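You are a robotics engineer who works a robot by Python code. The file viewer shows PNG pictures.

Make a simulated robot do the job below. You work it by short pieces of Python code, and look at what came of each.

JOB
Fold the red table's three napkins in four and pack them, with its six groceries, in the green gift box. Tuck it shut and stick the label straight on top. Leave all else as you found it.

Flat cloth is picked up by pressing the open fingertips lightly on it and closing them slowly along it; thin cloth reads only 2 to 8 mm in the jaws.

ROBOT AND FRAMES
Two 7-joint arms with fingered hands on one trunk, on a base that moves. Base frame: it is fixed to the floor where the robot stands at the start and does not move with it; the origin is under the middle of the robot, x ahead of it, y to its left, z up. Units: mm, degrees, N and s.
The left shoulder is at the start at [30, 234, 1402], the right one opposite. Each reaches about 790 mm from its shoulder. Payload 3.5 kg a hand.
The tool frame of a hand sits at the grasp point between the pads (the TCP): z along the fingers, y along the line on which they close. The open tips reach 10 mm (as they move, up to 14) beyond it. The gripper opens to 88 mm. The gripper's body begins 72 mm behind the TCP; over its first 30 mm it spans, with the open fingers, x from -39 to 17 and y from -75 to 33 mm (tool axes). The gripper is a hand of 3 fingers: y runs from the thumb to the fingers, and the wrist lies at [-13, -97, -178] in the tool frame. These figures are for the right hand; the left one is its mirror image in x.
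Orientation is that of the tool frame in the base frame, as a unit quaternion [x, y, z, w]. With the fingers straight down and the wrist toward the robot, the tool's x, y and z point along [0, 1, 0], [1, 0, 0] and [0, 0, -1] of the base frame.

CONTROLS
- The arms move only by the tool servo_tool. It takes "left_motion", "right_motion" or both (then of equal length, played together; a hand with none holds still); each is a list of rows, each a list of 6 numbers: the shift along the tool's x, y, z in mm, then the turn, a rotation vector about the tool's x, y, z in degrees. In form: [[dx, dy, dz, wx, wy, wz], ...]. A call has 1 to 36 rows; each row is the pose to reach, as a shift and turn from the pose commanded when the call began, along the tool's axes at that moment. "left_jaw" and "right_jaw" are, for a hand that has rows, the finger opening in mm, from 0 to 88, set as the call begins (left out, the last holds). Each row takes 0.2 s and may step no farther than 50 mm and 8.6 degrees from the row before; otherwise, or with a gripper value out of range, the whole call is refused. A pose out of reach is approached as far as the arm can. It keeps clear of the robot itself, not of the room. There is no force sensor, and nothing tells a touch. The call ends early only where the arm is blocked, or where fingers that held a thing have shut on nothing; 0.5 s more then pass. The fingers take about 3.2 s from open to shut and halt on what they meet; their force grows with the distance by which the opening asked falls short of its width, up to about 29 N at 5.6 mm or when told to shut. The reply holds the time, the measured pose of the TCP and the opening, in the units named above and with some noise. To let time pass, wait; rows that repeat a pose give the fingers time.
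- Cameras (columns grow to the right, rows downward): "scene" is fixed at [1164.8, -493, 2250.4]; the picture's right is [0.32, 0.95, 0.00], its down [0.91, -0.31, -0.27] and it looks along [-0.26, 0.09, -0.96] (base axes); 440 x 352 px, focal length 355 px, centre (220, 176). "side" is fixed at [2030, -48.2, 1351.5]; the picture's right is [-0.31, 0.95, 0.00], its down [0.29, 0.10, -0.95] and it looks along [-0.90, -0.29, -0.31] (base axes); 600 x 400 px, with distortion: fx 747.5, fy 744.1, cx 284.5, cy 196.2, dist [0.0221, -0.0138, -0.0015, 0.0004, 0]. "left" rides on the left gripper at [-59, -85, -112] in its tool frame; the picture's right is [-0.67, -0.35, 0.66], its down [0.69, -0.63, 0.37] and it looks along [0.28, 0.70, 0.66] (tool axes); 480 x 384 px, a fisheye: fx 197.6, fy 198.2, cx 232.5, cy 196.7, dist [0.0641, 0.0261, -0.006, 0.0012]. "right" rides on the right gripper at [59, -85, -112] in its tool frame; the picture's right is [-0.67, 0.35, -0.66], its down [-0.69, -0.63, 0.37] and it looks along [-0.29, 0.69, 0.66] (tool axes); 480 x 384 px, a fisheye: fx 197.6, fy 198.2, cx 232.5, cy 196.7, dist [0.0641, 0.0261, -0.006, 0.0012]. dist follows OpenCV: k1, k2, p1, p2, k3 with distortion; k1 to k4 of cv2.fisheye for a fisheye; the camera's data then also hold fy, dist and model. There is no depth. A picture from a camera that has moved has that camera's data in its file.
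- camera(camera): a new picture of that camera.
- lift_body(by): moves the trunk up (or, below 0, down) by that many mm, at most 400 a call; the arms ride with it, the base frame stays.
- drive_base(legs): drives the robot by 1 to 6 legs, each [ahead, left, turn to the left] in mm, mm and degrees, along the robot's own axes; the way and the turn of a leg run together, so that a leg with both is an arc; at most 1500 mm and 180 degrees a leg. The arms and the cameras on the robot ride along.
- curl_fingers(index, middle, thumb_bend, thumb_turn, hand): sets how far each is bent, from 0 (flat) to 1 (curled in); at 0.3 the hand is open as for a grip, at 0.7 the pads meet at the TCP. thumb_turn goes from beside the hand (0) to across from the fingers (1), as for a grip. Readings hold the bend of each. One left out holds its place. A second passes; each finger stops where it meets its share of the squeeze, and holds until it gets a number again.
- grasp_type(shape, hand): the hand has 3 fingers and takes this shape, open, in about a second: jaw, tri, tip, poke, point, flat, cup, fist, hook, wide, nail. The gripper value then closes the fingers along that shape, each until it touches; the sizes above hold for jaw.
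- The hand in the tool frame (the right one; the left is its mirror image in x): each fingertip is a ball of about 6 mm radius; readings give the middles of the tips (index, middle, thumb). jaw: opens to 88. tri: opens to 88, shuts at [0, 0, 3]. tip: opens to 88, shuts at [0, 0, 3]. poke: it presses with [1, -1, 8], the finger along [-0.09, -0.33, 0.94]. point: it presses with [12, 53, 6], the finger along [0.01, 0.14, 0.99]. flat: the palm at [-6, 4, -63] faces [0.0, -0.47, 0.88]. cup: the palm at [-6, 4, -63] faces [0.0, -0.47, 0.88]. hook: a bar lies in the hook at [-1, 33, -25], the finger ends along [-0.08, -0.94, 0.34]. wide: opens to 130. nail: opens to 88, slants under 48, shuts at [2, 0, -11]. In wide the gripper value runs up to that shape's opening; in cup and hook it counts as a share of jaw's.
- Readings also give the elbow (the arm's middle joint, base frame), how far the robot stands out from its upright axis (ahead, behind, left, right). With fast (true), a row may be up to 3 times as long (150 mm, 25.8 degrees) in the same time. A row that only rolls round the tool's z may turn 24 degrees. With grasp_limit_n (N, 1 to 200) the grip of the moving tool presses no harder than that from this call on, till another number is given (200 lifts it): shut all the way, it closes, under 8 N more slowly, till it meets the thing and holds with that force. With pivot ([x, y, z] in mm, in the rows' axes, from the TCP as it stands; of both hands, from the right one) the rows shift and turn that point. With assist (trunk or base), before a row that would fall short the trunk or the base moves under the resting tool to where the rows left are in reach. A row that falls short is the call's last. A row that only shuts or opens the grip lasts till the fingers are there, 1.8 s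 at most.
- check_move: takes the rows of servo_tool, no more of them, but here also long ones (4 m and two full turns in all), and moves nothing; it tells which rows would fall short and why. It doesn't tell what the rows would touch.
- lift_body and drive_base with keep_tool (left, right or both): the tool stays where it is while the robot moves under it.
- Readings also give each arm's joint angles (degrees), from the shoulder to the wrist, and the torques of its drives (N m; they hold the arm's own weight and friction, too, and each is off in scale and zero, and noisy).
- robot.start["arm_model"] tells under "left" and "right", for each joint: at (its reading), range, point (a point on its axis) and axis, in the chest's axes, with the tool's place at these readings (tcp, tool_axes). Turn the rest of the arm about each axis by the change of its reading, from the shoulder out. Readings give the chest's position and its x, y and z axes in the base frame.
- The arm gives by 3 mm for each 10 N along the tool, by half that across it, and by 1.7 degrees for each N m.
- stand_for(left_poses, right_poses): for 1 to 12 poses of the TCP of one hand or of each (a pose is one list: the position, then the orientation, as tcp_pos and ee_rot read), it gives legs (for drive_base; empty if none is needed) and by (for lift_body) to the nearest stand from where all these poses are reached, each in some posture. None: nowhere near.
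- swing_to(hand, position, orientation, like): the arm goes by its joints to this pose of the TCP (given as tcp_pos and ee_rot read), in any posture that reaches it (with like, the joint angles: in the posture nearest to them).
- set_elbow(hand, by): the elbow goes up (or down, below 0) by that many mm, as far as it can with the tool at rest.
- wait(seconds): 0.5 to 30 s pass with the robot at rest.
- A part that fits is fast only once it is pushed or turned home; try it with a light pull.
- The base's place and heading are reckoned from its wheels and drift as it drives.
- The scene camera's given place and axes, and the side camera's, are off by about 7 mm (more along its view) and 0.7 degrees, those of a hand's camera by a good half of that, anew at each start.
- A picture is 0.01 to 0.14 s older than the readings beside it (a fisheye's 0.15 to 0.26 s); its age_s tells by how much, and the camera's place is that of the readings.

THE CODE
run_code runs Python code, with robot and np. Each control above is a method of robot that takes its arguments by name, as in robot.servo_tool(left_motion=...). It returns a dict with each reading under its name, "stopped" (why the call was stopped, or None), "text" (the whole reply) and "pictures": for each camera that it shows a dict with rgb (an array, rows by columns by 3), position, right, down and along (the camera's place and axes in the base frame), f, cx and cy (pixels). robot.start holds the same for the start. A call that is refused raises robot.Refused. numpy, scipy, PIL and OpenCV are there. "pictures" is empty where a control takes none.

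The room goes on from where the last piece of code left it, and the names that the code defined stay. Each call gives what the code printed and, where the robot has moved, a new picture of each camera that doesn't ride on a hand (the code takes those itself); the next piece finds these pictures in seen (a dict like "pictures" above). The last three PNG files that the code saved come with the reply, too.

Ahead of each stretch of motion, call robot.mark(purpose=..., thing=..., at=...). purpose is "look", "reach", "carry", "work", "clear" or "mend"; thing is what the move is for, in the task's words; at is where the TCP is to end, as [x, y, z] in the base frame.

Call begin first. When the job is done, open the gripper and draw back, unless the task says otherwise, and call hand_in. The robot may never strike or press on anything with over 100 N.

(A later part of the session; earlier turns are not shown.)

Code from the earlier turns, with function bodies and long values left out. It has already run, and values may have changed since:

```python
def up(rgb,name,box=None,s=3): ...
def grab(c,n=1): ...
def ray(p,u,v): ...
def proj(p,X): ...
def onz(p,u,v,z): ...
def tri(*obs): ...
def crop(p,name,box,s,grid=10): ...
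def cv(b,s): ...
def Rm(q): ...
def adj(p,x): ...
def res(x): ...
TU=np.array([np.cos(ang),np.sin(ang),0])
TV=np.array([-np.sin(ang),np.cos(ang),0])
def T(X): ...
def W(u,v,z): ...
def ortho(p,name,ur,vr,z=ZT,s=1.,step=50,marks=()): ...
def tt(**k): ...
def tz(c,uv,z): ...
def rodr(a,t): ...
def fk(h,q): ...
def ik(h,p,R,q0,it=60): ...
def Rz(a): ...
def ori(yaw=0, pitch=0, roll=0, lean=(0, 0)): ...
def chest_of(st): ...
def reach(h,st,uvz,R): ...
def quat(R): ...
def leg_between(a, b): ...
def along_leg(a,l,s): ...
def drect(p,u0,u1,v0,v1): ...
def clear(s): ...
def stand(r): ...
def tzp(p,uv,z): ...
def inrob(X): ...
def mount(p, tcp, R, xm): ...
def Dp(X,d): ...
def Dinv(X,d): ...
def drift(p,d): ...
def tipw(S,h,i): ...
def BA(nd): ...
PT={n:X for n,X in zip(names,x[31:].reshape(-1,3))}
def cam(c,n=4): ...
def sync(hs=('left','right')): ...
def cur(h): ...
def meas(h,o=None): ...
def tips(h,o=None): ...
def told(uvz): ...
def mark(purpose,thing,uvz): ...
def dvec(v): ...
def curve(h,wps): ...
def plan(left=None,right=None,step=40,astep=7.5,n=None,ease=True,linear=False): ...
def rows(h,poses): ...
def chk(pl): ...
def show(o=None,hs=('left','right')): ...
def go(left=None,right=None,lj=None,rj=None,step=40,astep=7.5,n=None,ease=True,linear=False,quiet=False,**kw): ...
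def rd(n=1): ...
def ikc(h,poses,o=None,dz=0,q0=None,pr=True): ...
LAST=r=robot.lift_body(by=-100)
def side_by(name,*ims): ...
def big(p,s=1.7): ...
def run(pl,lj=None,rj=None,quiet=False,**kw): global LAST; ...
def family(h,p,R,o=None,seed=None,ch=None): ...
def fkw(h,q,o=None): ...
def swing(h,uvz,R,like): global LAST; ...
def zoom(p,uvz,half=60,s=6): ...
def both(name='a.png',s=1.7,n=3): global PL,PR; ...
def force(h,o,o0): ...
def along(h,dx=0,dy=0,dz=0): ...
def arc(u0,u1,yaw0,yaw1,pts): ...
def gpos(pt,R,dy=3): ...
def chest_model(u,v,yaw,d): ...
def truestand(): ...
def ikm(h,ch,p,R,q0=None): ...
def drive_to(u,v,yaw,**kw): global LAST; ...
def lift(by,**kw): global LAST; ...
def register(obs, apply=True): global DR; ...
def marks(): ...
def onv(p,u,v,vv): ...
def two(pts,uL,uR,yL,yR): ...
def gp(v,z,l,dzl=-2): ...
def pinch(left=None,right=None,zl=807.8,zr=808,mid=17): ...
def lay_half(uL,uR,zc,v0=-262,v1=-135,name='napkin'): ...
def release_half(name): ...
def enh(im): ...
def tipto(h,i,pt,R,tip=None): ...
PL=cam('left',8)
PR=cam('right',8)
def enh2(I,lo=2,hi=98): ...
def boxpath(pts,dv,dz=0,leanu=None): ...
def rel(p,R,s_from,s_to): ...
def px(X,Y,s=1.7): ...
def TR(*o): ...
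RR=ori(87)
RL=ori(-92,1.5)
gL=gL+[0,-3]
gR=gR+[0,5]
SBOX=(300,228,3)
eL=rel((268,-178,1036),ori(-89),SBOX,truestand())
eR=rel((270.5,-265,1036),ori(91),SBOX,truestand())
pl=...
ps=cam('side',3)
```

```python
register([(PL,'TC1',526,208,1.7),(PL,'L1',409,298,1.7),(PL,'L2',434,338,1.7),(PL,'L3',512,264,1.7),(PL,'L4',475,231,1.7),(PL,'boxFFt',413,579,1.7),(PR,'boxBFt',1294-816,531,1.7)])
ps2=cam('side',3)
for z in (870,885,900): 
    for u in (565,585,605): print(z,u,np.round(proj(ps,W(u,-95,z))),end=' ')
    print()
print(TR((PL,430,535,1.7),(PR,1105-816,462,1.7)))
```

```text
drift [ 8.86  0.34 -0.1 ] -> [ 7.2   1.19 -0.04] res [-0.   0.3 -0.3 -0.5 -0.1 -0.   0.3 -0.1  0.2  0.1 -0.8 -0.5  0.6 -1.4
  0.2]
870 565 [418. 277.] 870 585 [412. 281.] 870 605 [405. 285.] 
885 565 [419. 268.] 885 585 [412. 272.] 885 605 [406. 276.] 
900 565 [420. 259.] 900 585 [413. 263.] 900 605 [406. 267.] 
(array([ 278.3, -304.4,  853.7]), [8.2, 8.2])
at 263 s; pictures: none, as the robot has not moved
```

```python
pl=plan(**boxpath([(254,-310,1048,0),(250,-392,1046,0),(258,-437,1028,0),(266,-438,992,0)],87),step=30); chk(pl)
run(pl)
both('a.png',1.7,2)
```

```text
CHECK {'left': 10, 'right': 10} every row is in reach
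left fingertips at the last pose, as now bent (base frame): [[574.0, -355.0, 988.0], [569.0, -367.0, 991.0], [584.0, -363.0, 989.0]]
right fingertips at the last pose, as now bent (base frame): [[557.0, -442.0, 988.0], [553.0, -454.0, 991.0], [544.0, -440.0, 990.0]]
t 265.8 rows 10 trunk [-122.0, 333.0]
left tcp [ 265.3 -395.7  991.2] err [-0.7 -1.2 -0.8] rot err 0.4 w 3.0 tipz [982.1 985.  982.4] elbow [ 556. -176. 1086.] q [110.  29. -57.  59. 128. -87. -16.]
right tcp [ 268.2 -482.2  991.4] err [-0.3 -0.7 -0.6] rot err 0.1 w 7.6 tipz [982.3 984.6 984.2] elbow [  45. -203. 1063.] q [103.  35. -41.  49. 120. -96. -30.]
at 266 s; pictures: scene, side, a.png
```

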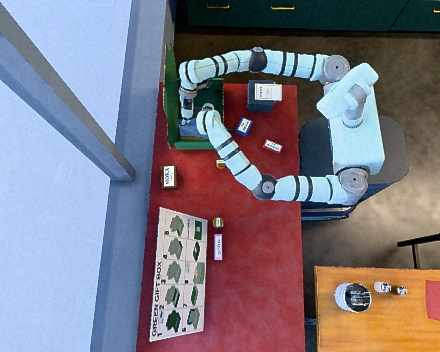

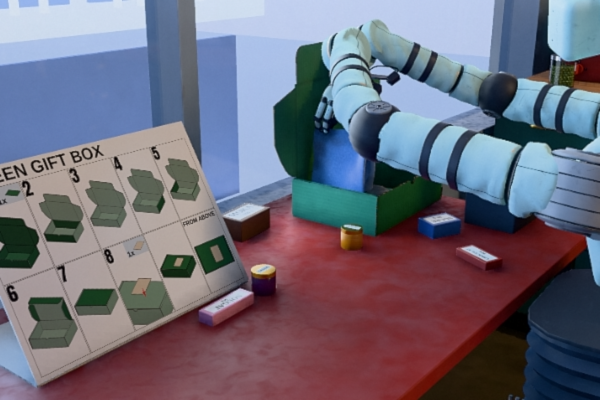

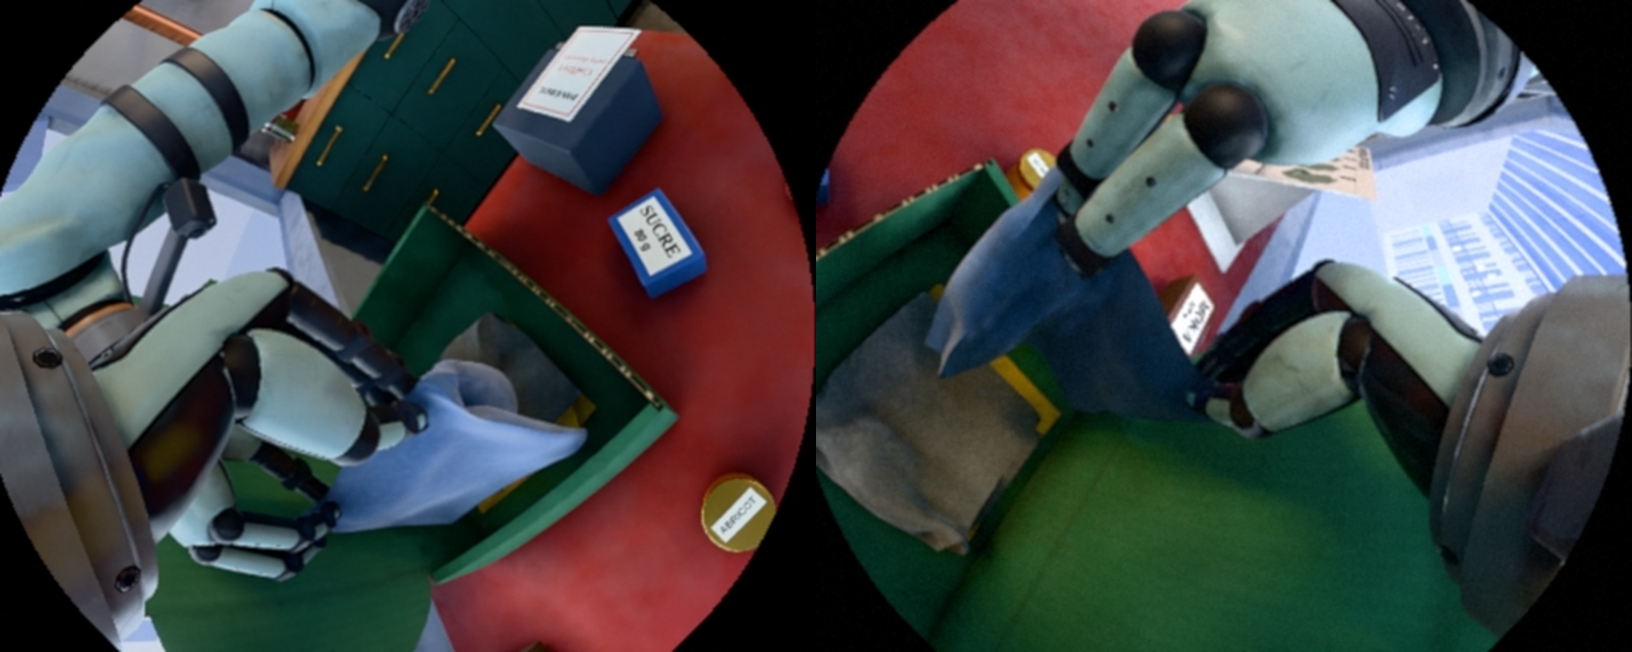

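```python
pl=plan(**boxpath([(278,-438,966,0),(250,-438,940,2),(176,-439,864,7),(158,-439,848,8)],87),step=18); chk(pl)
run(pl)
both('a.png',1.7,2)
```

```text
CHECK {'left': 13, 'right': 13} every row is in reach
left fingertips at the last pose, as now bent (base frame): [[473.0, -319.0, 843.0], [467.0, -330.0, 846.0], [483.0, -326.0, 846.0]]
right fingertips at the last pose, as now bent (base frame): [[456.0, -405.0, 845.0], [451.0, -417.0, 848.0], [442.0, -403.0, 845.0]]
t 270.0 rows 13 trunk [-122.0, 333.0]
left tcp [ 156.  -398.1  846.6] err [-2.  -2.6 -1.4] rot err 0.3 w 3.0 tipz [837.  839.7 838.9] elbow [ 417. -155. 1033.] q [109.   1. -64.  29. 115. -76. -27.]
right tcp [ 160.1 -483.3  847.6] err [-0.4 -0.8 -0.4] rot err 0.2 w 7.6 tipz [839.6 841.9 839.8] elbow [ -41. -172.  957.] q [ 78.  44. -31.  58. 121. -87. -50.]
at 270 s; pictures: scene, side, a.png
```

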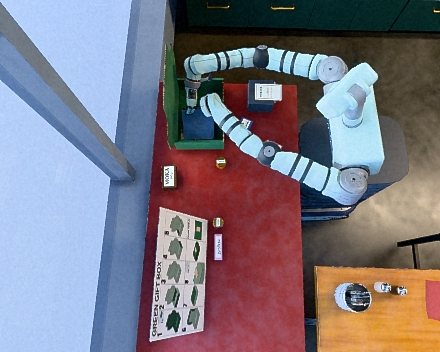

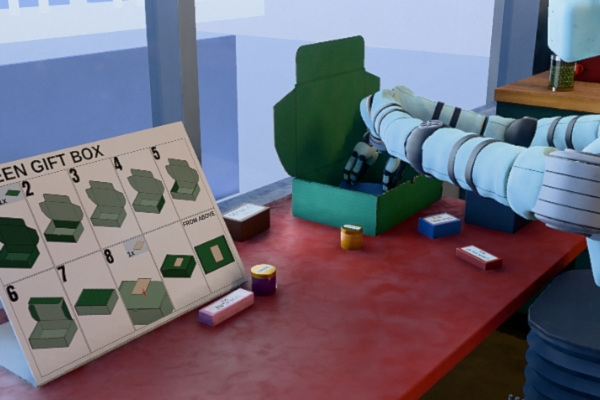

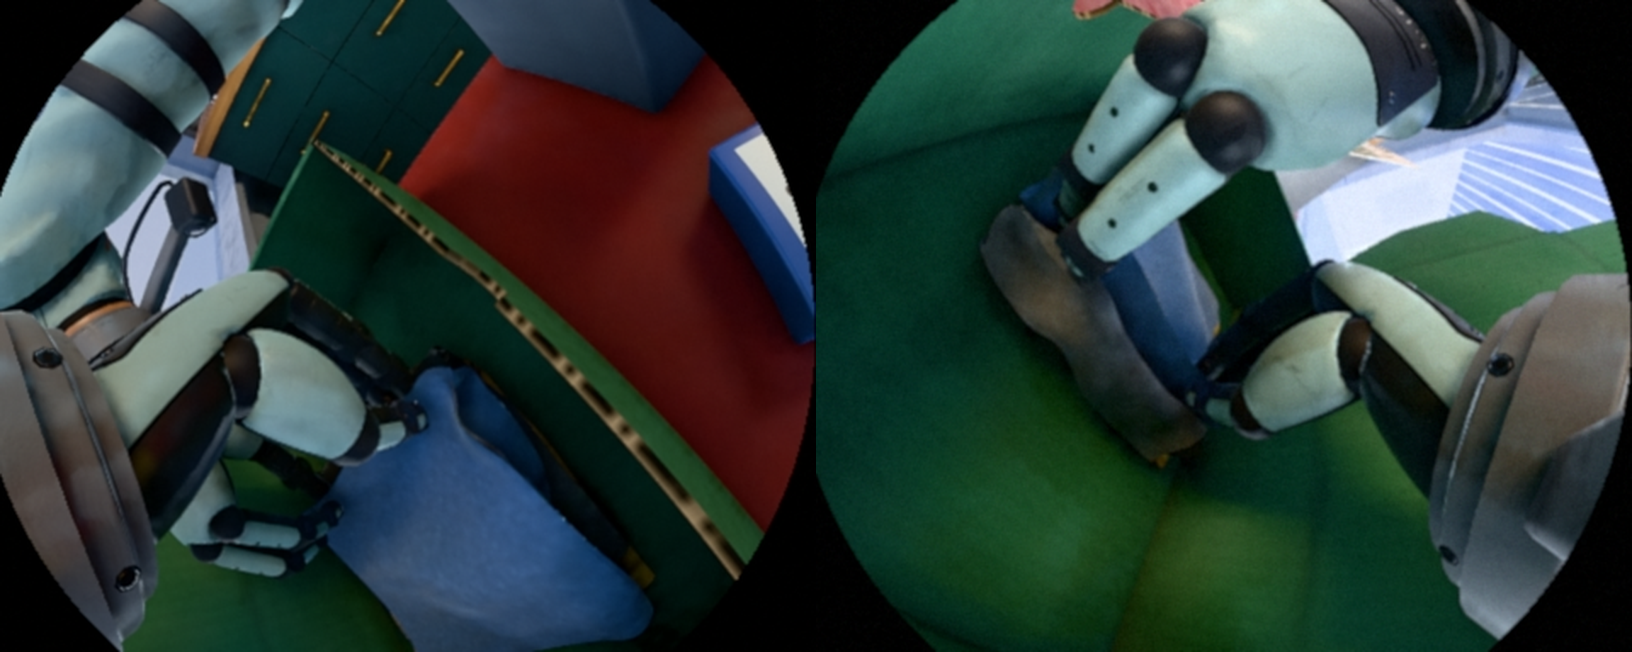

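```python
mark('clear','blue napkin',(170,-420,950))
go(**boxpath([(150,-439,848,8)],87),n=2,quiet=True)
go(**boxpath([(138,-439,849,8)],87),n=4,lj=28,rj=28,quiet=True,ease=False)
pl=plan(left=[((130,-395,858),ori(-89,lean=(10,6))),((132,-393,890),ori(-88,lean=(10,5))),((215,-345,960),ori(-76,lean=(5,0)))],right=[((132,-482,858),ori(91,lean=(17,6))),((134,-480,890),ori(90,lean=(17,5))),((150,-425,960),ori(76,lean=(12,0)))],step=30); chk(pl); run(pl)
both('a.png',1.7,3)
side_by('b.png',ortho(PL,None,(20,340),(-560,-300),z=838,s=2.3),ortho(PR,None,(20,340),(-560,-300),z=838,s=2.3))
print({k:v for k,v in LAST.items() if 'stands' in k or 'out' in k})
```

```text
!! None {'left hand out of reach, approached as far as the arm can': "row 2 (row 2: the arm would meet the robot's body; short by 5.0 mm and 0.0 degrees)"}
left tcp [ 148.5 -398.9  846.9] err [10.5 -3.4 -2.1] rot err 0.4 w 28.5 tipz [834.5 837.2 842. ] elbow [ 390. -140. 1039.] q [112.  -5. -62.  18. 117. -77. -32.]
right tcp [ 145.9 -482.8  847.4] err [ 5.4 -0.3 -1.6] rot err 0.2 w 26.6 tipz [839.3 842.6 837.2] elbow [ -47. -169.  958.] q [ 77.  45. -30.  58. 122. -89. -51.]
Traceback (most recent call last):
  File "code111", line 3, in <module>
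    go(**boxpath([(138,-439,849,8)],87),n=4,lj=28,rj=28,quiet=True,ease=False)
    ~~^^^^^^^^^^^^^^^^^^^^^^^^^^^^^^^^^^^^^^^^^^^^^^^^^^^^^^^^^^^^^^^^^^^^^^^^
  File "code14", line 92, in go
    return run(plan(left,right,step,astep,n,ease,linear),lj,rj,quiet,**kw)
  File "code17", line 15, in run
    show(); sync(list(pl)); raise RuntimeError('stopped: '+str(r['stopped']))
                            ^^^^^^^^^^^^^^^^^^^^^^^^^^^^^^^^^^^^^^^^^^^^^^^^^
RuntimeError: stopped: None
at 272 s; pictures: scene, side
```

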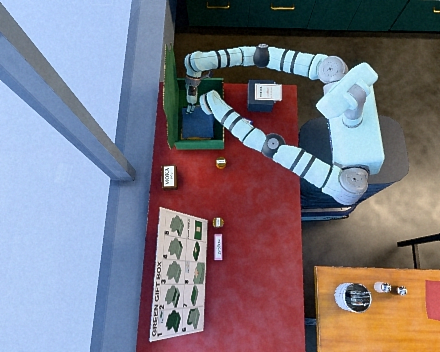

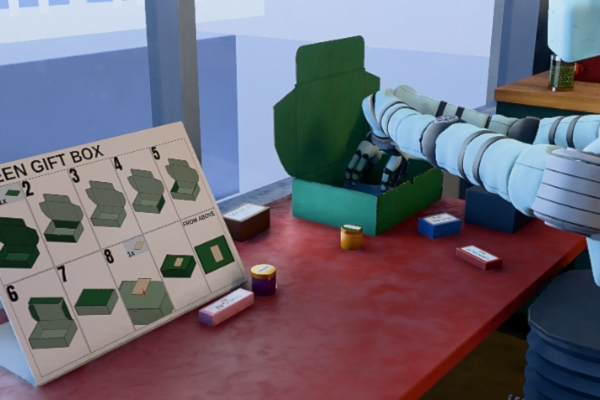

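```python
pl=plan(left=[((150,-397,860),ori(-89,lean=(10,8))),((156,-393,892),ori(-88,lean=(10,6))),((225,-345,960),ori(-76,lean=(5,0)))],right=[((142,-482,860),ori(91,lean=(17,7))),((138,-480,892),ori(90,lean=(17,5))),((150,-425,960),ori(76,lean=(12,0)))],step=30); chk(pl); run(pl)
both('a.png',1.7,3)
side_by('b.png',ortho(PL,None,(20,340),(-560,-300),z=838,s=2.3),ortho(PR,None,(20,340),(-560,-300),z=838,s=2.3))
print({k:v for k,v in LAST.items() if 'stands' in k or 'out' in k})
```

```text
CHECK {'left': 7, 'right': 7} every row is in reach
left fingertips at the last pose, as now bent (base frame): [[541.0, -290.0, 957.0], [539.0, -304.0, 958.0], [581.0, -300.0, 957.0]]
right fingertips at the last pose, as now bent (base frame): [[476.0, -356.0, 957.0], [469.0, -367.0, 959.0], [441.0, -337.0, 957.0]]
t 273.9 rows 7 trunk [-122.0, 333.0]
left tcp [ 227.9 -341.7  959.1] err [ 2.9  3.3 -0.9] rot err 0.4 w 29.3 tipz [950.5 951.9 950.7] elbow [ 575. -175. 1088.] q [111.  33. -67.  79. 117. -71.   9.]
right tcp [ 149.4 -424.5  959.6] err [-0.6  0.5 -0.4] rot err 0.4 w 27.0 tipz [950.4 952.4 950.7] elbow [ -97. -152. 1022.] q [ 84.  60. -37.  82. 122. -89. -12.]
{"left joints allow a turn about the tool's z of": [60.0, -110.0], "right joints allow a turn about the tool's z of": [130.0, -60.0], 'stands out': [670.0, 250.0, 320.0, 500.0]}
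at 274 s; pictures: scene, side, a.png, b.png
```

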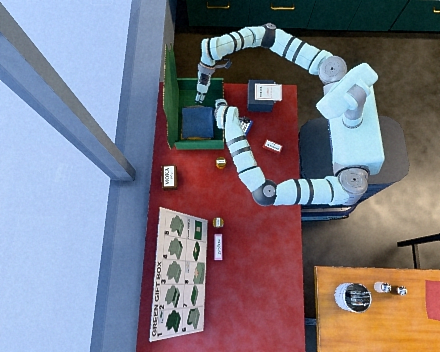

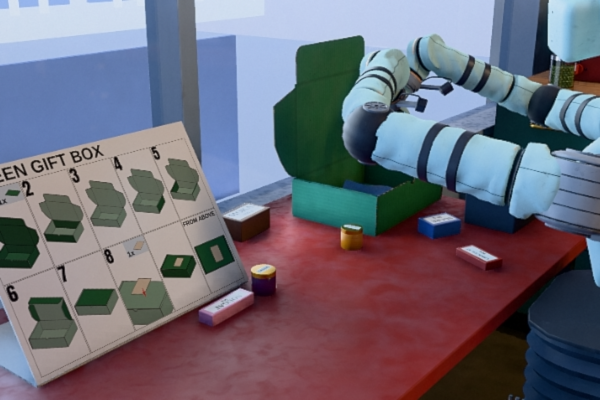

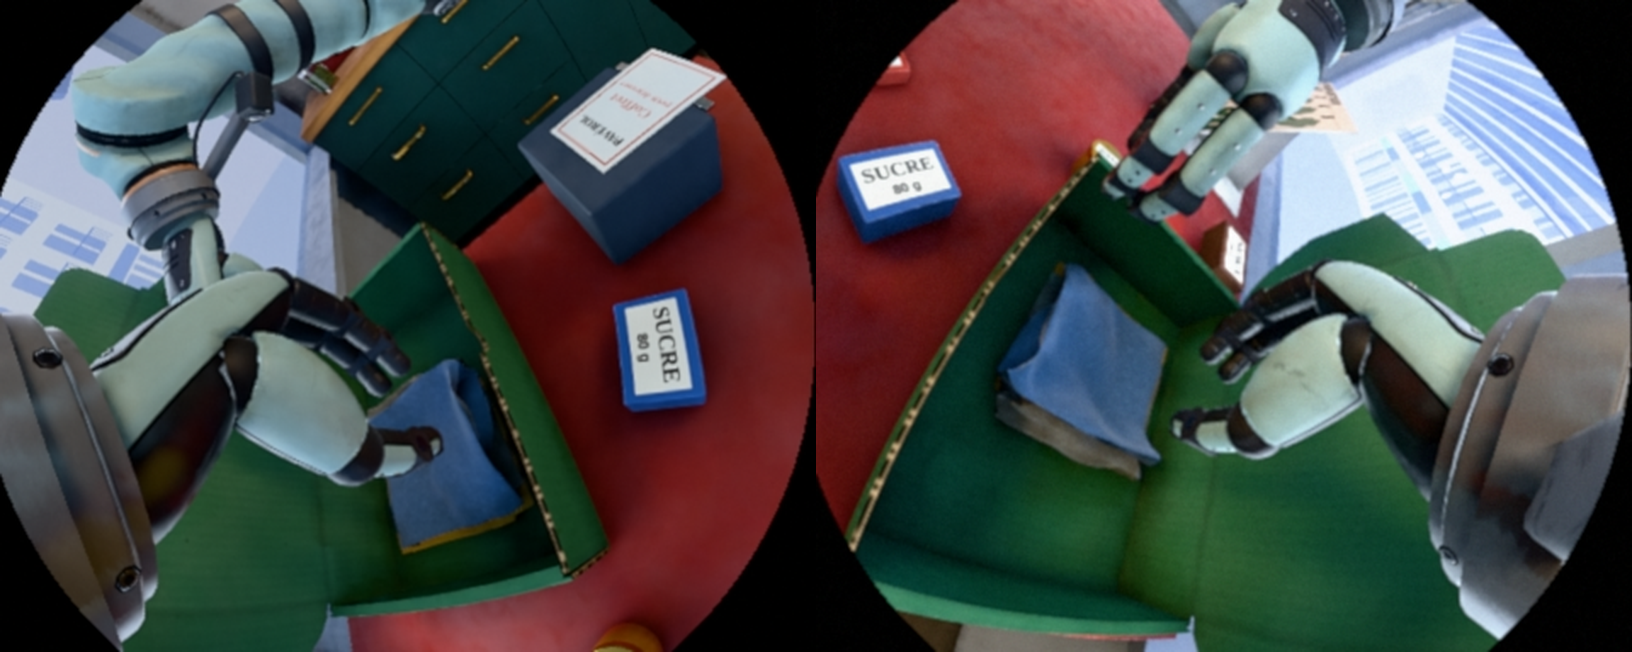

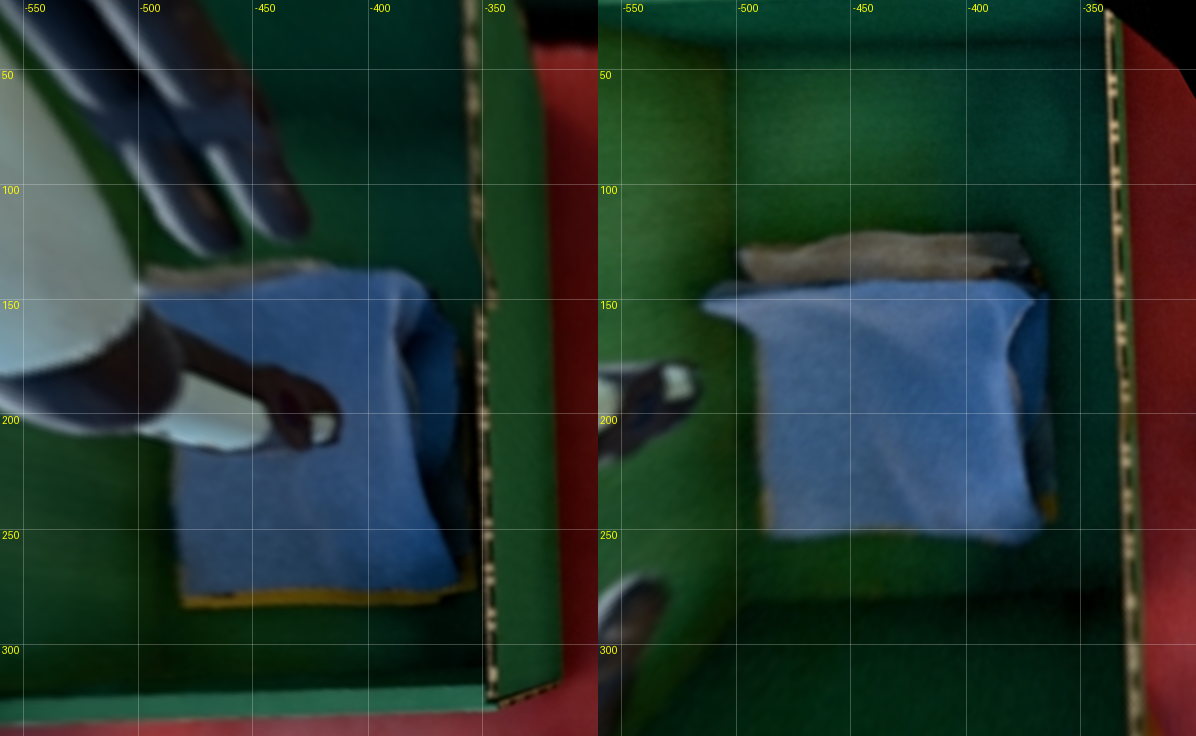

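```python
print(TR((PL,403,545,1.7),(PR,1166-816,350,1.7)),TR((PL,520,505,1.7),(PR,1070-816,265,1.7)),TR((PL,448,362,1.7),(PR,1008-816,372,1.7)))
def side_ori(h,al,tilt=0,roll=0):
    # hand level, coming from the side (al=0) round to the front (al=90); thumb on the inner/front side; tilt: fingers tip downward
    s=1 if h=='left' else -1
    a=np.radians(al); z=np.array([-s*np.cos(a),-np.sin(a),0]); y=np.array([s*np.sin(a),-np.cos(a),0]); x=np.cross(y,z)
    M=np.stack([x,y,z],1); t=np.radians(tilt)
    z2=z*np.cos(t)+np.array([0,0,-1.])*np.sin(t); M=np.stack([np.cross(y,z2),y,z2],1)
    B=np.stack([TU,TV,np.array([0,0,1.])],1)
    return B@M@rodr([0,0,1],np.radians(roll))
seeds={'left':[[111,33,-67,79,117,-71,9],[80,40,-70,70,60,-60,40],[90,30,-40,50,0,-40,0],[90,50,-60,60,120,-60,-60],[70,30,-30,60,40,-60,-40]],'right':[[84,60,-37,82,122,-89,-12],[80,40,-70,70,60,-60,40],[90,30,-40,50,0,-40,0],[90,50,-60,60,120,-60,-60],[70,30,-30,60,40,-60,-40]]}
def test(h,st,poses,d=333):
    ch=chest_model(*st,d)
    for n,p,R in poses:
        rs=[ikm(h,ch,p,R,q0) for q0 in seeds[h]]; rs.sort(key=lambda r:round(r[1],0)); q,e,el=rs[0]
        print(h,n,round(e,1),np.round(q),np.round(el))
PLs=[('moka',(456,-549,830),ori(0,12)),('moka_pl',(215,-475,850),ori(0,12)),('cassis',(642,-340,832),ori(15)),('cassis_pl',(95,-441,834),ori(-50,lean=(8,0))),('nougat',(739,-336,815),ori(0,5)),('nougat_pl',(215,-405,850),ori(0)),('wing0',(372,-522,1000),side_ori('left',25,10)),('wing1',(275,-480,1000),side_ori('left',75,10))]
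PRs=[('apricot',(388,-336,832),ori(55)),('apr_pl',(92,-495,834),ori(60,lean=(8,0))),('sugar',(218,-238,820),ori(66)),('sug_pl',(94,-381,822),ori(90)),('choc',(304,-113,811),ori(65)),('choc_pl',(94,-388,843),ori(0)),('wing0',(-27,-522,1000),side_ori('right',30,10)),('wing1',(70,-480,1000),side_ori('right',75,10))]
for st in [(205,234,-2),(240,228,-3)]:
    print(st); test('left',st,PLs); test('right',st,PRs)
```

```text
(array([ 273. , -508.9,  807.5]), [0.3, 0.3]) (array([ 270.2, -374.1,  813.6]), [0.5, 0.5]) (array([ 148.2, -373. ,  849.5]), [4.6, 4.6])
(205, 234, -2)
left moka 0.3 [ 90.  56. -76.  64.  69. -47.  61.] [ 582. -157. 1031.]
left moka_pl 0.0 [103.  36. -85.  77.  66. -75. 102.] [ 468. -195. 1055.]
left cassis 0.0 [ 83. 100. -83. 105.  79. -51.  73.] [ 717.   12. 1108.]
left cassis_pl 0.1 [102.  23. -78.  60.  87. -51.  28.] [ 408. -195. 1033.]
left nougat 0.2 [ 70. 104. -80.  88. 113. -25.   6.] [ 724.   35. 1105.]
left nougat_pl 0.0 [111.  40. -92.  88.  84. -79. 106.] [ 480. -190. 1097.]
left wing0 0.2 [ 109.   70. -104.   85.  130.   18.   54.] [ 622. -123. 1116.]
left wing1 0.0 [ 63.  -1. -12.  92. -22. -91. 152.] [ 367. -105.  842.]
right apricot 0.0 [ 97.   8. -62.  62.  82. -70.  36.] [  44. -165.  992.]
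right apr_pl 0.1 [ 86.  32. -43.  49. 101. -71. -21.] [ -98. -165.  981.]
right sugar 0.3 [ 79.  41. -59. 113.  86. -76.  38.] [-152. -140.  957.]
right sug_pl 0.2 [ 80.  40. -45.  67. 125. -93. -28.] [-144. -146.  965.]
right choc 0.0 [ 84.  25. -70. 124.  72. -89.  74.] [ -63. -160.  946.]
right choc_pl 0.0 [ 85.  46. -60.  97.  76. -96.  95.] [-165. -145.  997.]
right wing0 0.2 [ 73.  62. -46.  81.  59. -18. 113.] [-245.  -86.  994.]
right wing1 0.0 [ 61. -13.   4.  95. -31. -72. 131.] [ 67. -68. 835.]
(240, 228, -3)
left moka 0.3 [ 91.  56. -77.  69.  66. -51.  69.] [ 609. -171. 1034.]
left moka_pl 0.0 [105.  32. -85.  74.  67. -77. 105.] [ 475. -207. 1056.]
left cassis 0.0 [ 85. 101. -84. 112.  75. -56.  82.] [ 748.   -2. 1111.]
left cassis_pl 0.1 [104.  19. -79.  56.  86. -51.  31.] [ 412. -201. 1034.]
left nougat 0.2 [ 71. 107. -81.  97.  96. -23.  25.] [ 757.   32. 1114.]
left nougat_pl 0.0 [112.  36. -93.  86.  86. -80. 109.] [ 485. -203. 1099.]
left wing0 0.1 [ 116.   68. -114.   89.  137.   25.   49.] [ 635. -141. 1138.]
left wing1 0.0 [ 64.  -4. -13.  90. -25. -93. 155.] [ 378. -111.  846.]
right apricot 0.2 [ 95.  13. -62.  71.  82. -71.  38.] [  40. -172.  987.]
right apr_pl 0.1 [ 85.  34. -41.  50. 103. -73. -23.] [ -85. -161.  978.]
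right sugar 0.2 [ 76.  46. -57. 116.  88. -75.  35.] [-147. -127.  956.]
right sug_pl 0.1 [ 79.  42. -44.  68. 127. -95. -30.] [-131. -139.  965.]
right choc 0.2 [ 82.  30. -69. 130.  73. -89.  72.] [ -64. -155.  942.]
right choc_pl 0.0 [ 83.  50. -59. 100.  76. -94.  92.] [-157. -133.  998.]
right wing0 0.3 [ 99.  72. -91.  79. 109.   9.  72.] [-219.  -85. 1088.]
right wing1 0.2 [ 59.  -9.   4.  98. -25. -73. 128.] [ 79. -72. 828.]
at 274 s; pictures: none, as the robot has not moved
```

```python
st=tuple(truestand()); print(st); test('left',st,PLs); test('right',st,PRs)
pl=plan(left=[((642,-340,900),ori(10)),((642,-340,832),ori(10)),((600,-350,940),ori(0)),((200,-420,940),ori(-35,lean=(10,0))),((95,-441,834),ori(-45,lean=(14,0)))],step=48); r=chk(pl)
pc=cam('scene',6); ortho(pc,'b.png',(0,820),(-620,-50),z=835,s=1.3)
```

```text
(np.float64(298.1938224047963), np.float64(230.35338006740247), np.float64(3.470034529735102))
left moka 0.1 [ 98.  35. -80.  53.  67. -52.  68.] [ 607. -169. 1027.]
left moka_pl 0.2 [110.   7. -86.  46.  70. -69.  94.] [ 449. -164. 1047.]
left cassis 0.1 [ 93.  83. -85. 111.  75. -68.  94.] [ 798.  -26. 1092.]
left cassis_pl 15.5 [110. -12. -75.  12. 101. -46.   3.] [ 360. -119. 1027.]
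left nougat 0.2 [ 76.  94. -76. 102.  77. -37.  51.] [ 826.   35. 1084.]
left nougat_pl 0.0 [116.  14. -92.  62.  90. -77. 100.] [ 473. -170. 1086.]
left wing0 0.2 [ 77.  39. -41.  79.  41. -32. 123.] [ 659. -135.  952.]
left wing1 0.1 [ 75. -15. -16.  69. -32. -89. 164.] [404. -95. 892.]
right apricot 0.0 [ 87.  33. -60.  91.  83. -75.  44.] [  33. -194.  978.]
right apr_pl 0.2 [ 75.  50. -36.  60. 109. -75. -24.] [ -73. -158.  971.]
right sugar 0.1 [ 64.  65. -47. 126.  92. -71.  29.] [-141. -104.  969.]
right sug_pl 0.1 [ 69.  58. -38.  75. 133. -96. -33.] [-113. -130.  970.]
right choc 2.7 [  30.   -2.  -25.  141.   93. -161.   60.] [109.  32. 748.]
right choc_pl 0.2 [ 73.  69. -52. 108.  77. -87.  87.] [-144. -113. 1010.]
right wing0 0.2 [ 61.  78. -39.  77. 125. -13.  49.] [-182.  -66. 1016.]
right wing1 0.1 [ 54.  -1.  15. 108. -13. -74. 119.] [117. -86. 810.]
CHECK {'left': 38} every row is in reach
left fingertips at the last pose, as now bent (base frame): [[411.0, -351.0, 874.0], [418.0, -363.0, 876.0], [450.0, -337.0, 869.0]]
at 274 s; pictures: scene, side, b.png
```

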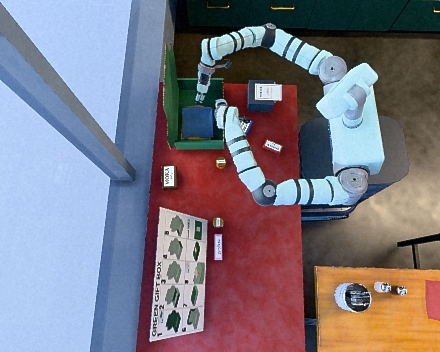

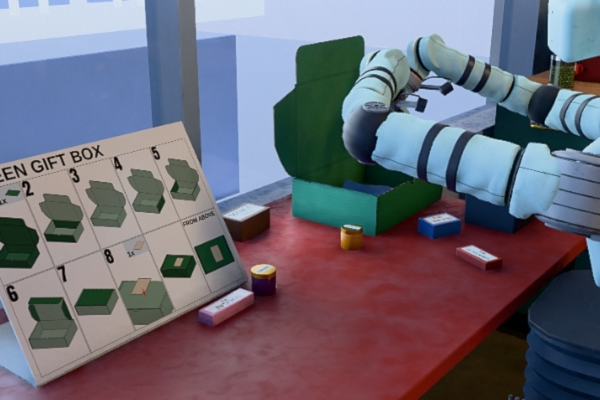

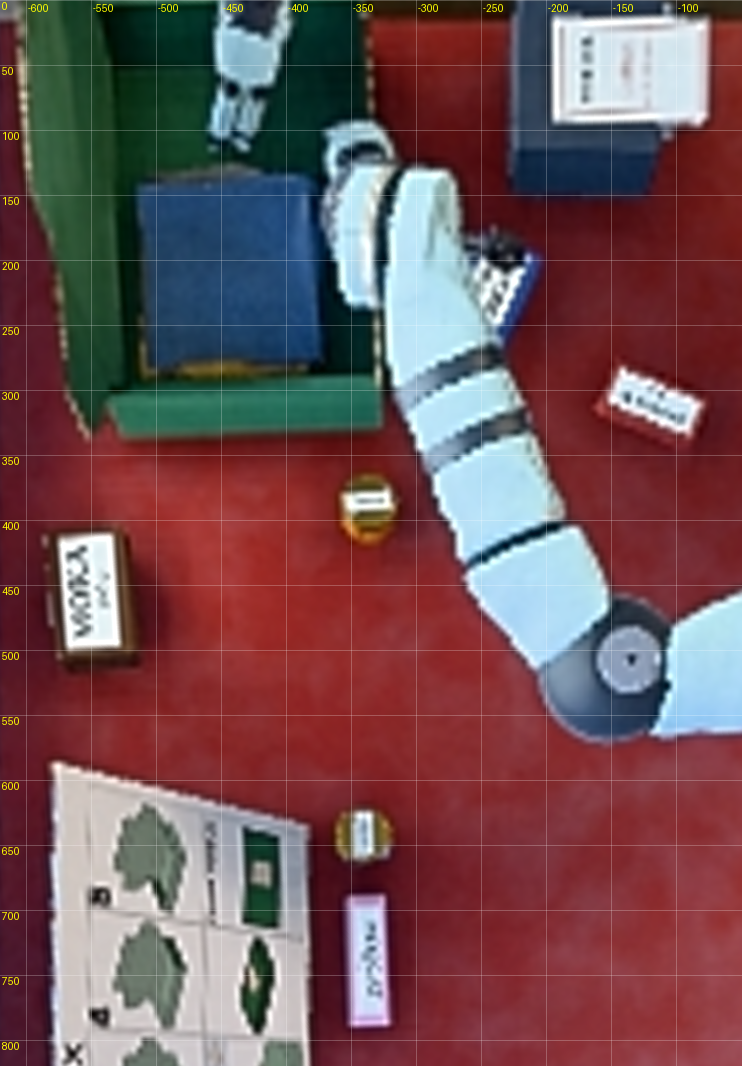

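```python
mark('reach','apricot jar',(388,-336,832))
drive_to(216,234,-2)
both('a.png',1.7,3)
for n in ['TC1','L1','L2','L3','L4','D1','boxFFt','boxFNt','boxBFt','boxBFb']: print(n,np.round((proj(PL,PT[n])+.5)*1.7))
for n in ['boxFFt','boxBFt','boxFFb','boxFNt','cardT','cardB']: print(n,np.round((proj(PR,PT[n])+.5)*1.7+[816,0]))
```

```text
leg [ -5. -82.  -5.] None {} t 275.5 stand [223.5 235.5  -2.2]
left tcp [  92.2 -327.7  959.2] err [0. 0. 0.] rot err 0.0 w 29.3 tipz [950.6 952.  950.8] elbow [ 454. -194. 1088.] q [111.  33. -67.  79. 118. -72.   9.]
right tcp [   6.3 -402.8  960.4] err [0. 0. 0.] rot err 0.0 w 27.0 tipz [951.3 953.2 951.5] elbow [-213. -109. 1023.] q [ 85.  60. -37.  82. 123. -89. -12.]
TC1 [762. 107.]
L1 [618. 227.]
L2 [712. 315.]
L3 [863. 174.]
L4 [745. 112.]
D1 [695. 382.]
boxFFt [651. 831.]
boxFNt [443. 342.]
boxBFt [365. 805.]
boxBFb [437. 755.]
boxFFt [1149.  106.]
boxBFt [1253.  221.]
boxFFb [1102.  146.]
boxFNt [1021.  330.]
cardT [1338.   93.]
cardB [1182.  102.]
at 276 s; pictures: scene, side, a.png
```

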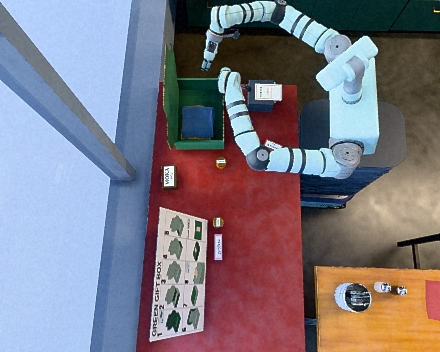

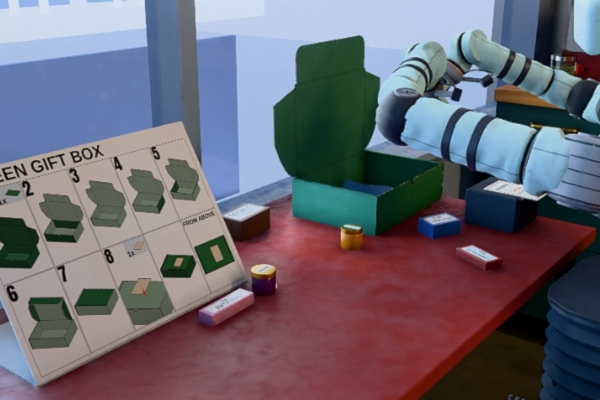

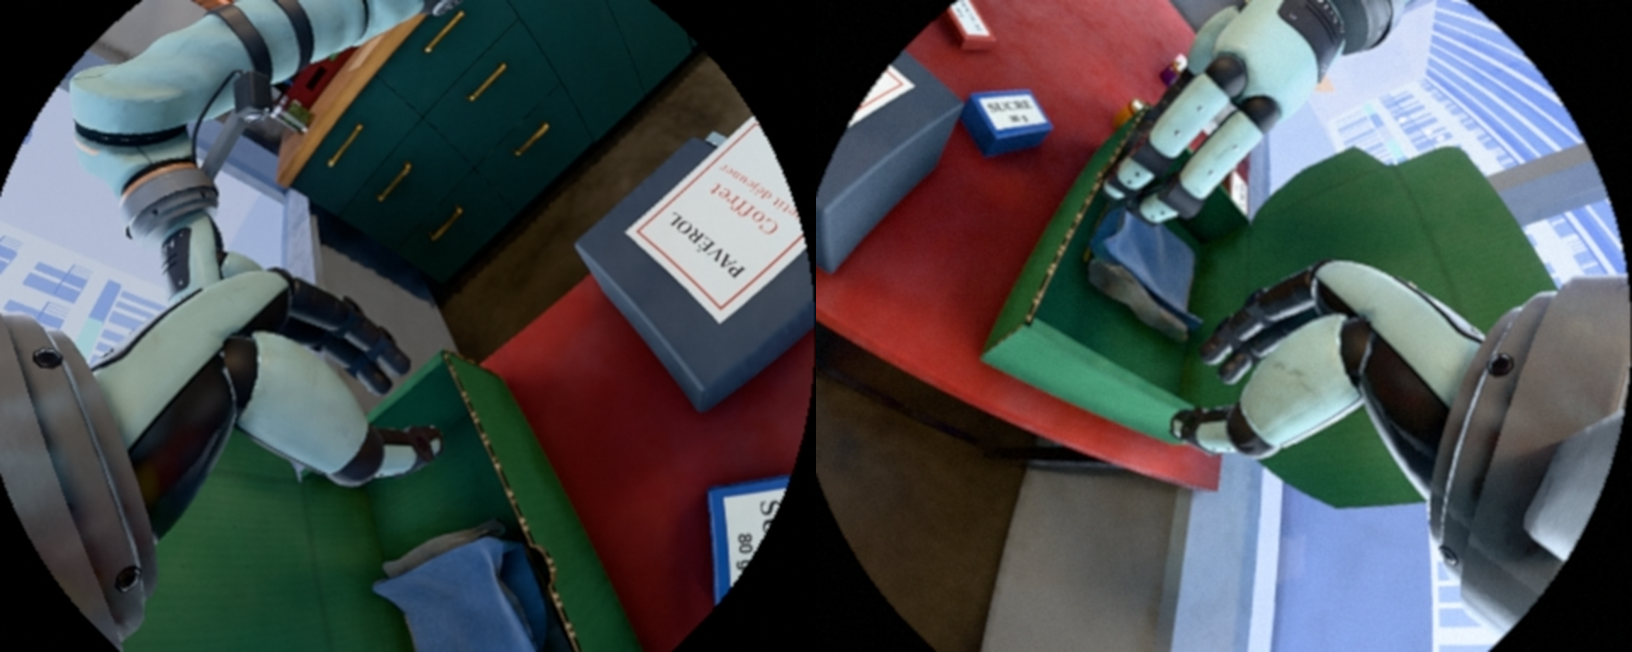

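```python
print(np.round((proj(PR,PT['boxFNb'])+.5)*1.7+[816,0]),np.round((proj(PL,PT['D2'])+.5)*1.7))
register([(PL,'L1',625,232,1.7),(PL,'L2',722,323,1.7),(PL,'L4',751,116,1.7),(PL,'boxFNt',445,350,1.7),(PL,'D2',575,243,1.7),(PR,'boxFNt',1024-816,322,1.7),(PR,'boxFNb',981-816,360,1.7),(PR,'boxBFt',1252-816,221,1.7)])
print(truestand(),cur('left')[0],cur('right')[0])
both('a.png',1.7,4)
# lid outline from the right camera, on the lid's plane
def lidpt(p,X,Y,s=1.7,v0=-536,k=-0.075):
    o,d=ray(p,X/s-.5,Y/s-.5); o=T(o); d=dvec(d)
    # plane: v = v0 + (u-20)*0.025 + k*(z-886)
    n=np.array([-0.025,1,-k]); c=v0-20*0.025-k*886
    t=(c-n@o)/(n@d); return np.round(o+t*d,1)
for X,Y in [(1252,221),(1272,186),(1300,168),(1350,146),(1392,166),(1425,151),(1462,148),(1259,462),(1285,490),(1340,507),(1425,502)]: print((X,Y),lidpt(PR,X-816,Y))
ps=cam('side',6); zoom(ps,(190,-540,1010),85,5).save('c.png')
```

```text
[979. 361.] [569. 239.]
drift [ 7.2   1.19 -0.04] -> [2.11 3.87 0.08] res [-0.5 -0.3 -1.3 -0.   0.9 -0.4  0.3 -1.5 -0.7  0.4  0.2 -0.2  0.3 -3.1
  0.5 -1.   0.4]
[217.17740473 235.73451486  -2.10917529] [  87.06540952 -327.82746816  959.2       ] [   1.35502376 -403.07844672  960.4       ]
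(1252, 221) [ 320.4 -528.6  886.8]
(1272, 186) [ 387.7 -529.2  918.5]
(1300, 168) [ 405.6 -532.3  964.9]
(1350, 146) [ 411.9 -538.  1043.6]
(1392, 166) [ 327.  -543.  1082.3]
(1425, 151) [ 335.5 -546.2 1127.7]
(1462, 148) [ 317.7 -549.7 1168.1]
(1259, 462) [   2.3 -538.1  908.6]
(1285, 490) [ -21.1 -540.5  932.4]
(1340, 507) [ -34.7 -544.   975. ]
(1425, 502) [ -34.9 -548.4 1033.1]
at 276 s; pictures: a.png, c.png
```

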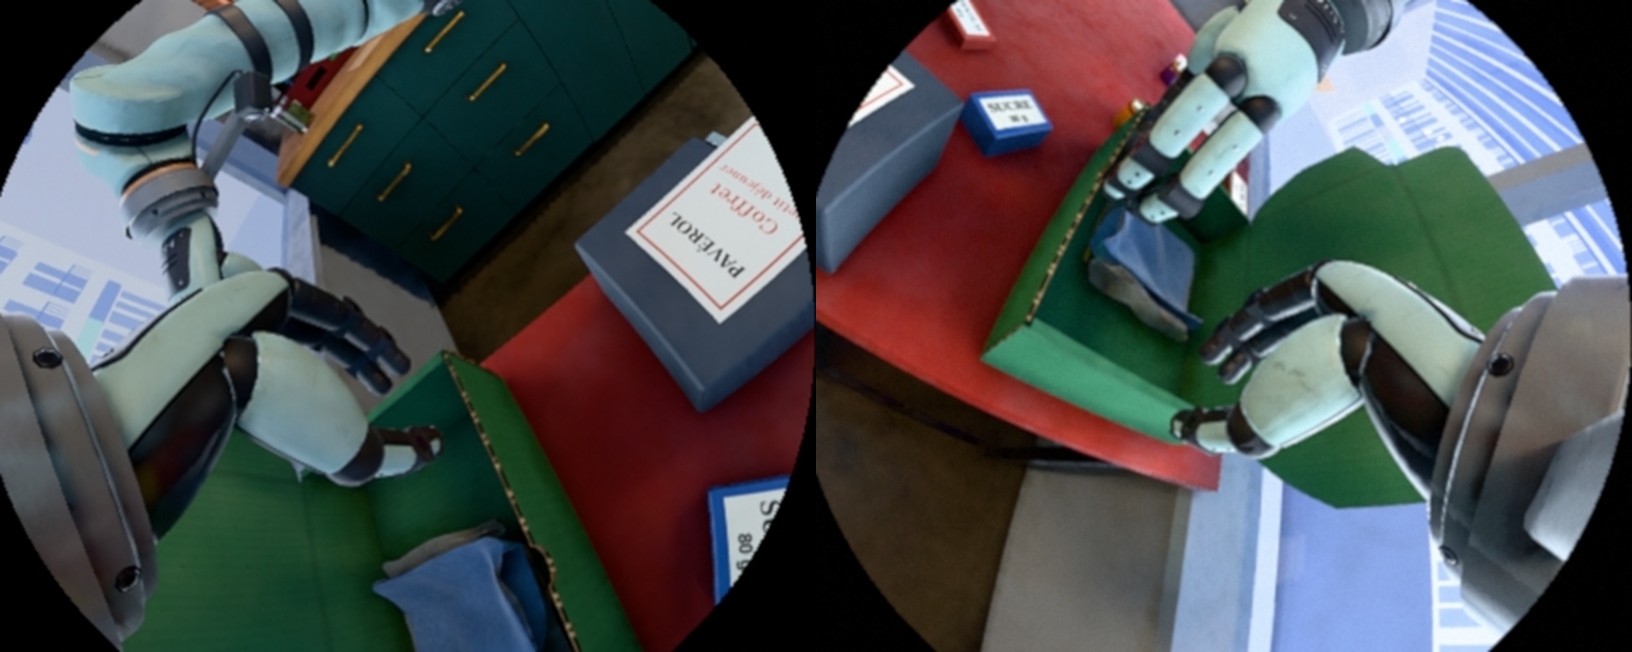

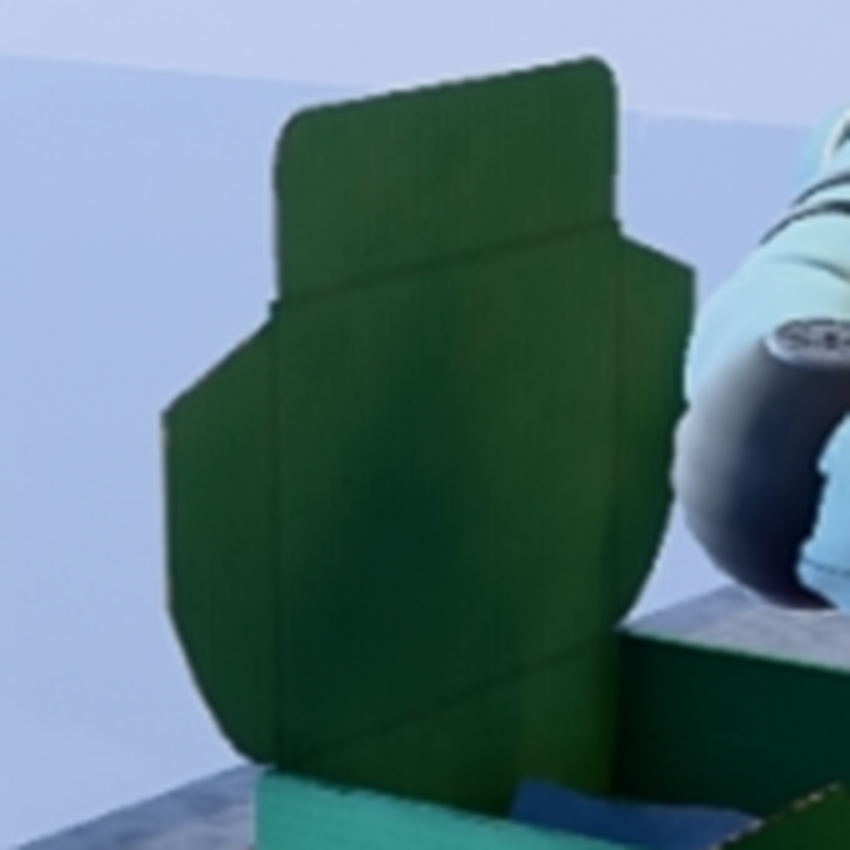

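```python
mark('reach','apricot jar and cassis jar',(388,-336,828))
RLj=ori(-8); RRj=ori(48)
pl=plan(left=[((330,-310,965),ori(-50)),((580,-325,940),ori(-16)),((638,-338,885),RLj)],right=[((170,-365,968),ori(62)),((345,-335,945),ori(50)),((386,-335,890),RRj)],step=42); chk(pl)
run(pl,lj=60,rj=60)
both('a.png',1.7,3)
side_by('b.png',ortho(PL,None,(590,810),(-400,-280),z=842,s=3,step=20,marks=marks()),ortho(PR,None,(330,450),(-400,-280),z=842,s=4,step=20,marks=marks()))
```

```text
CHECK {'left': 15, 'right': 15} every row is in reach
left fingertips at the last pose, as now bent (base frame): [[936.0, -455.0, 882.0], [948.0, -461.0, 882.0], [960.0, -421.0, 883.0]]
right fingertips at the last pose, as now bent (base frame): [[728.0, -364.0, 886.0], [716.0, -370.0, 885.0], [705.0, -331.0, 887.0]]
t 279.7 rows 15 trunk [-122.0, 333.0]
left tcp [ 638.  -338.4  885.3] err [-0.  -0.4  0.3] rot err 0.4 w 57.8 tipz [876.2 876.5 877.3] elbow [ 726.   37. 1114.] q [ 83. 106. -73. 103. 108. -50.  28.]
right tcp [ 385.7 -335.4  888.3] err [-0.3 -0.4 -1.7] rot err 0.2 w 60.4 tipz [879.3 878.3 880.3] elbow [  37. -173. 1036.] q [107.  13. -65.  69.  89. -76.  51.]
at 280 s; pictures: scene, side, a.png, b.png
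```

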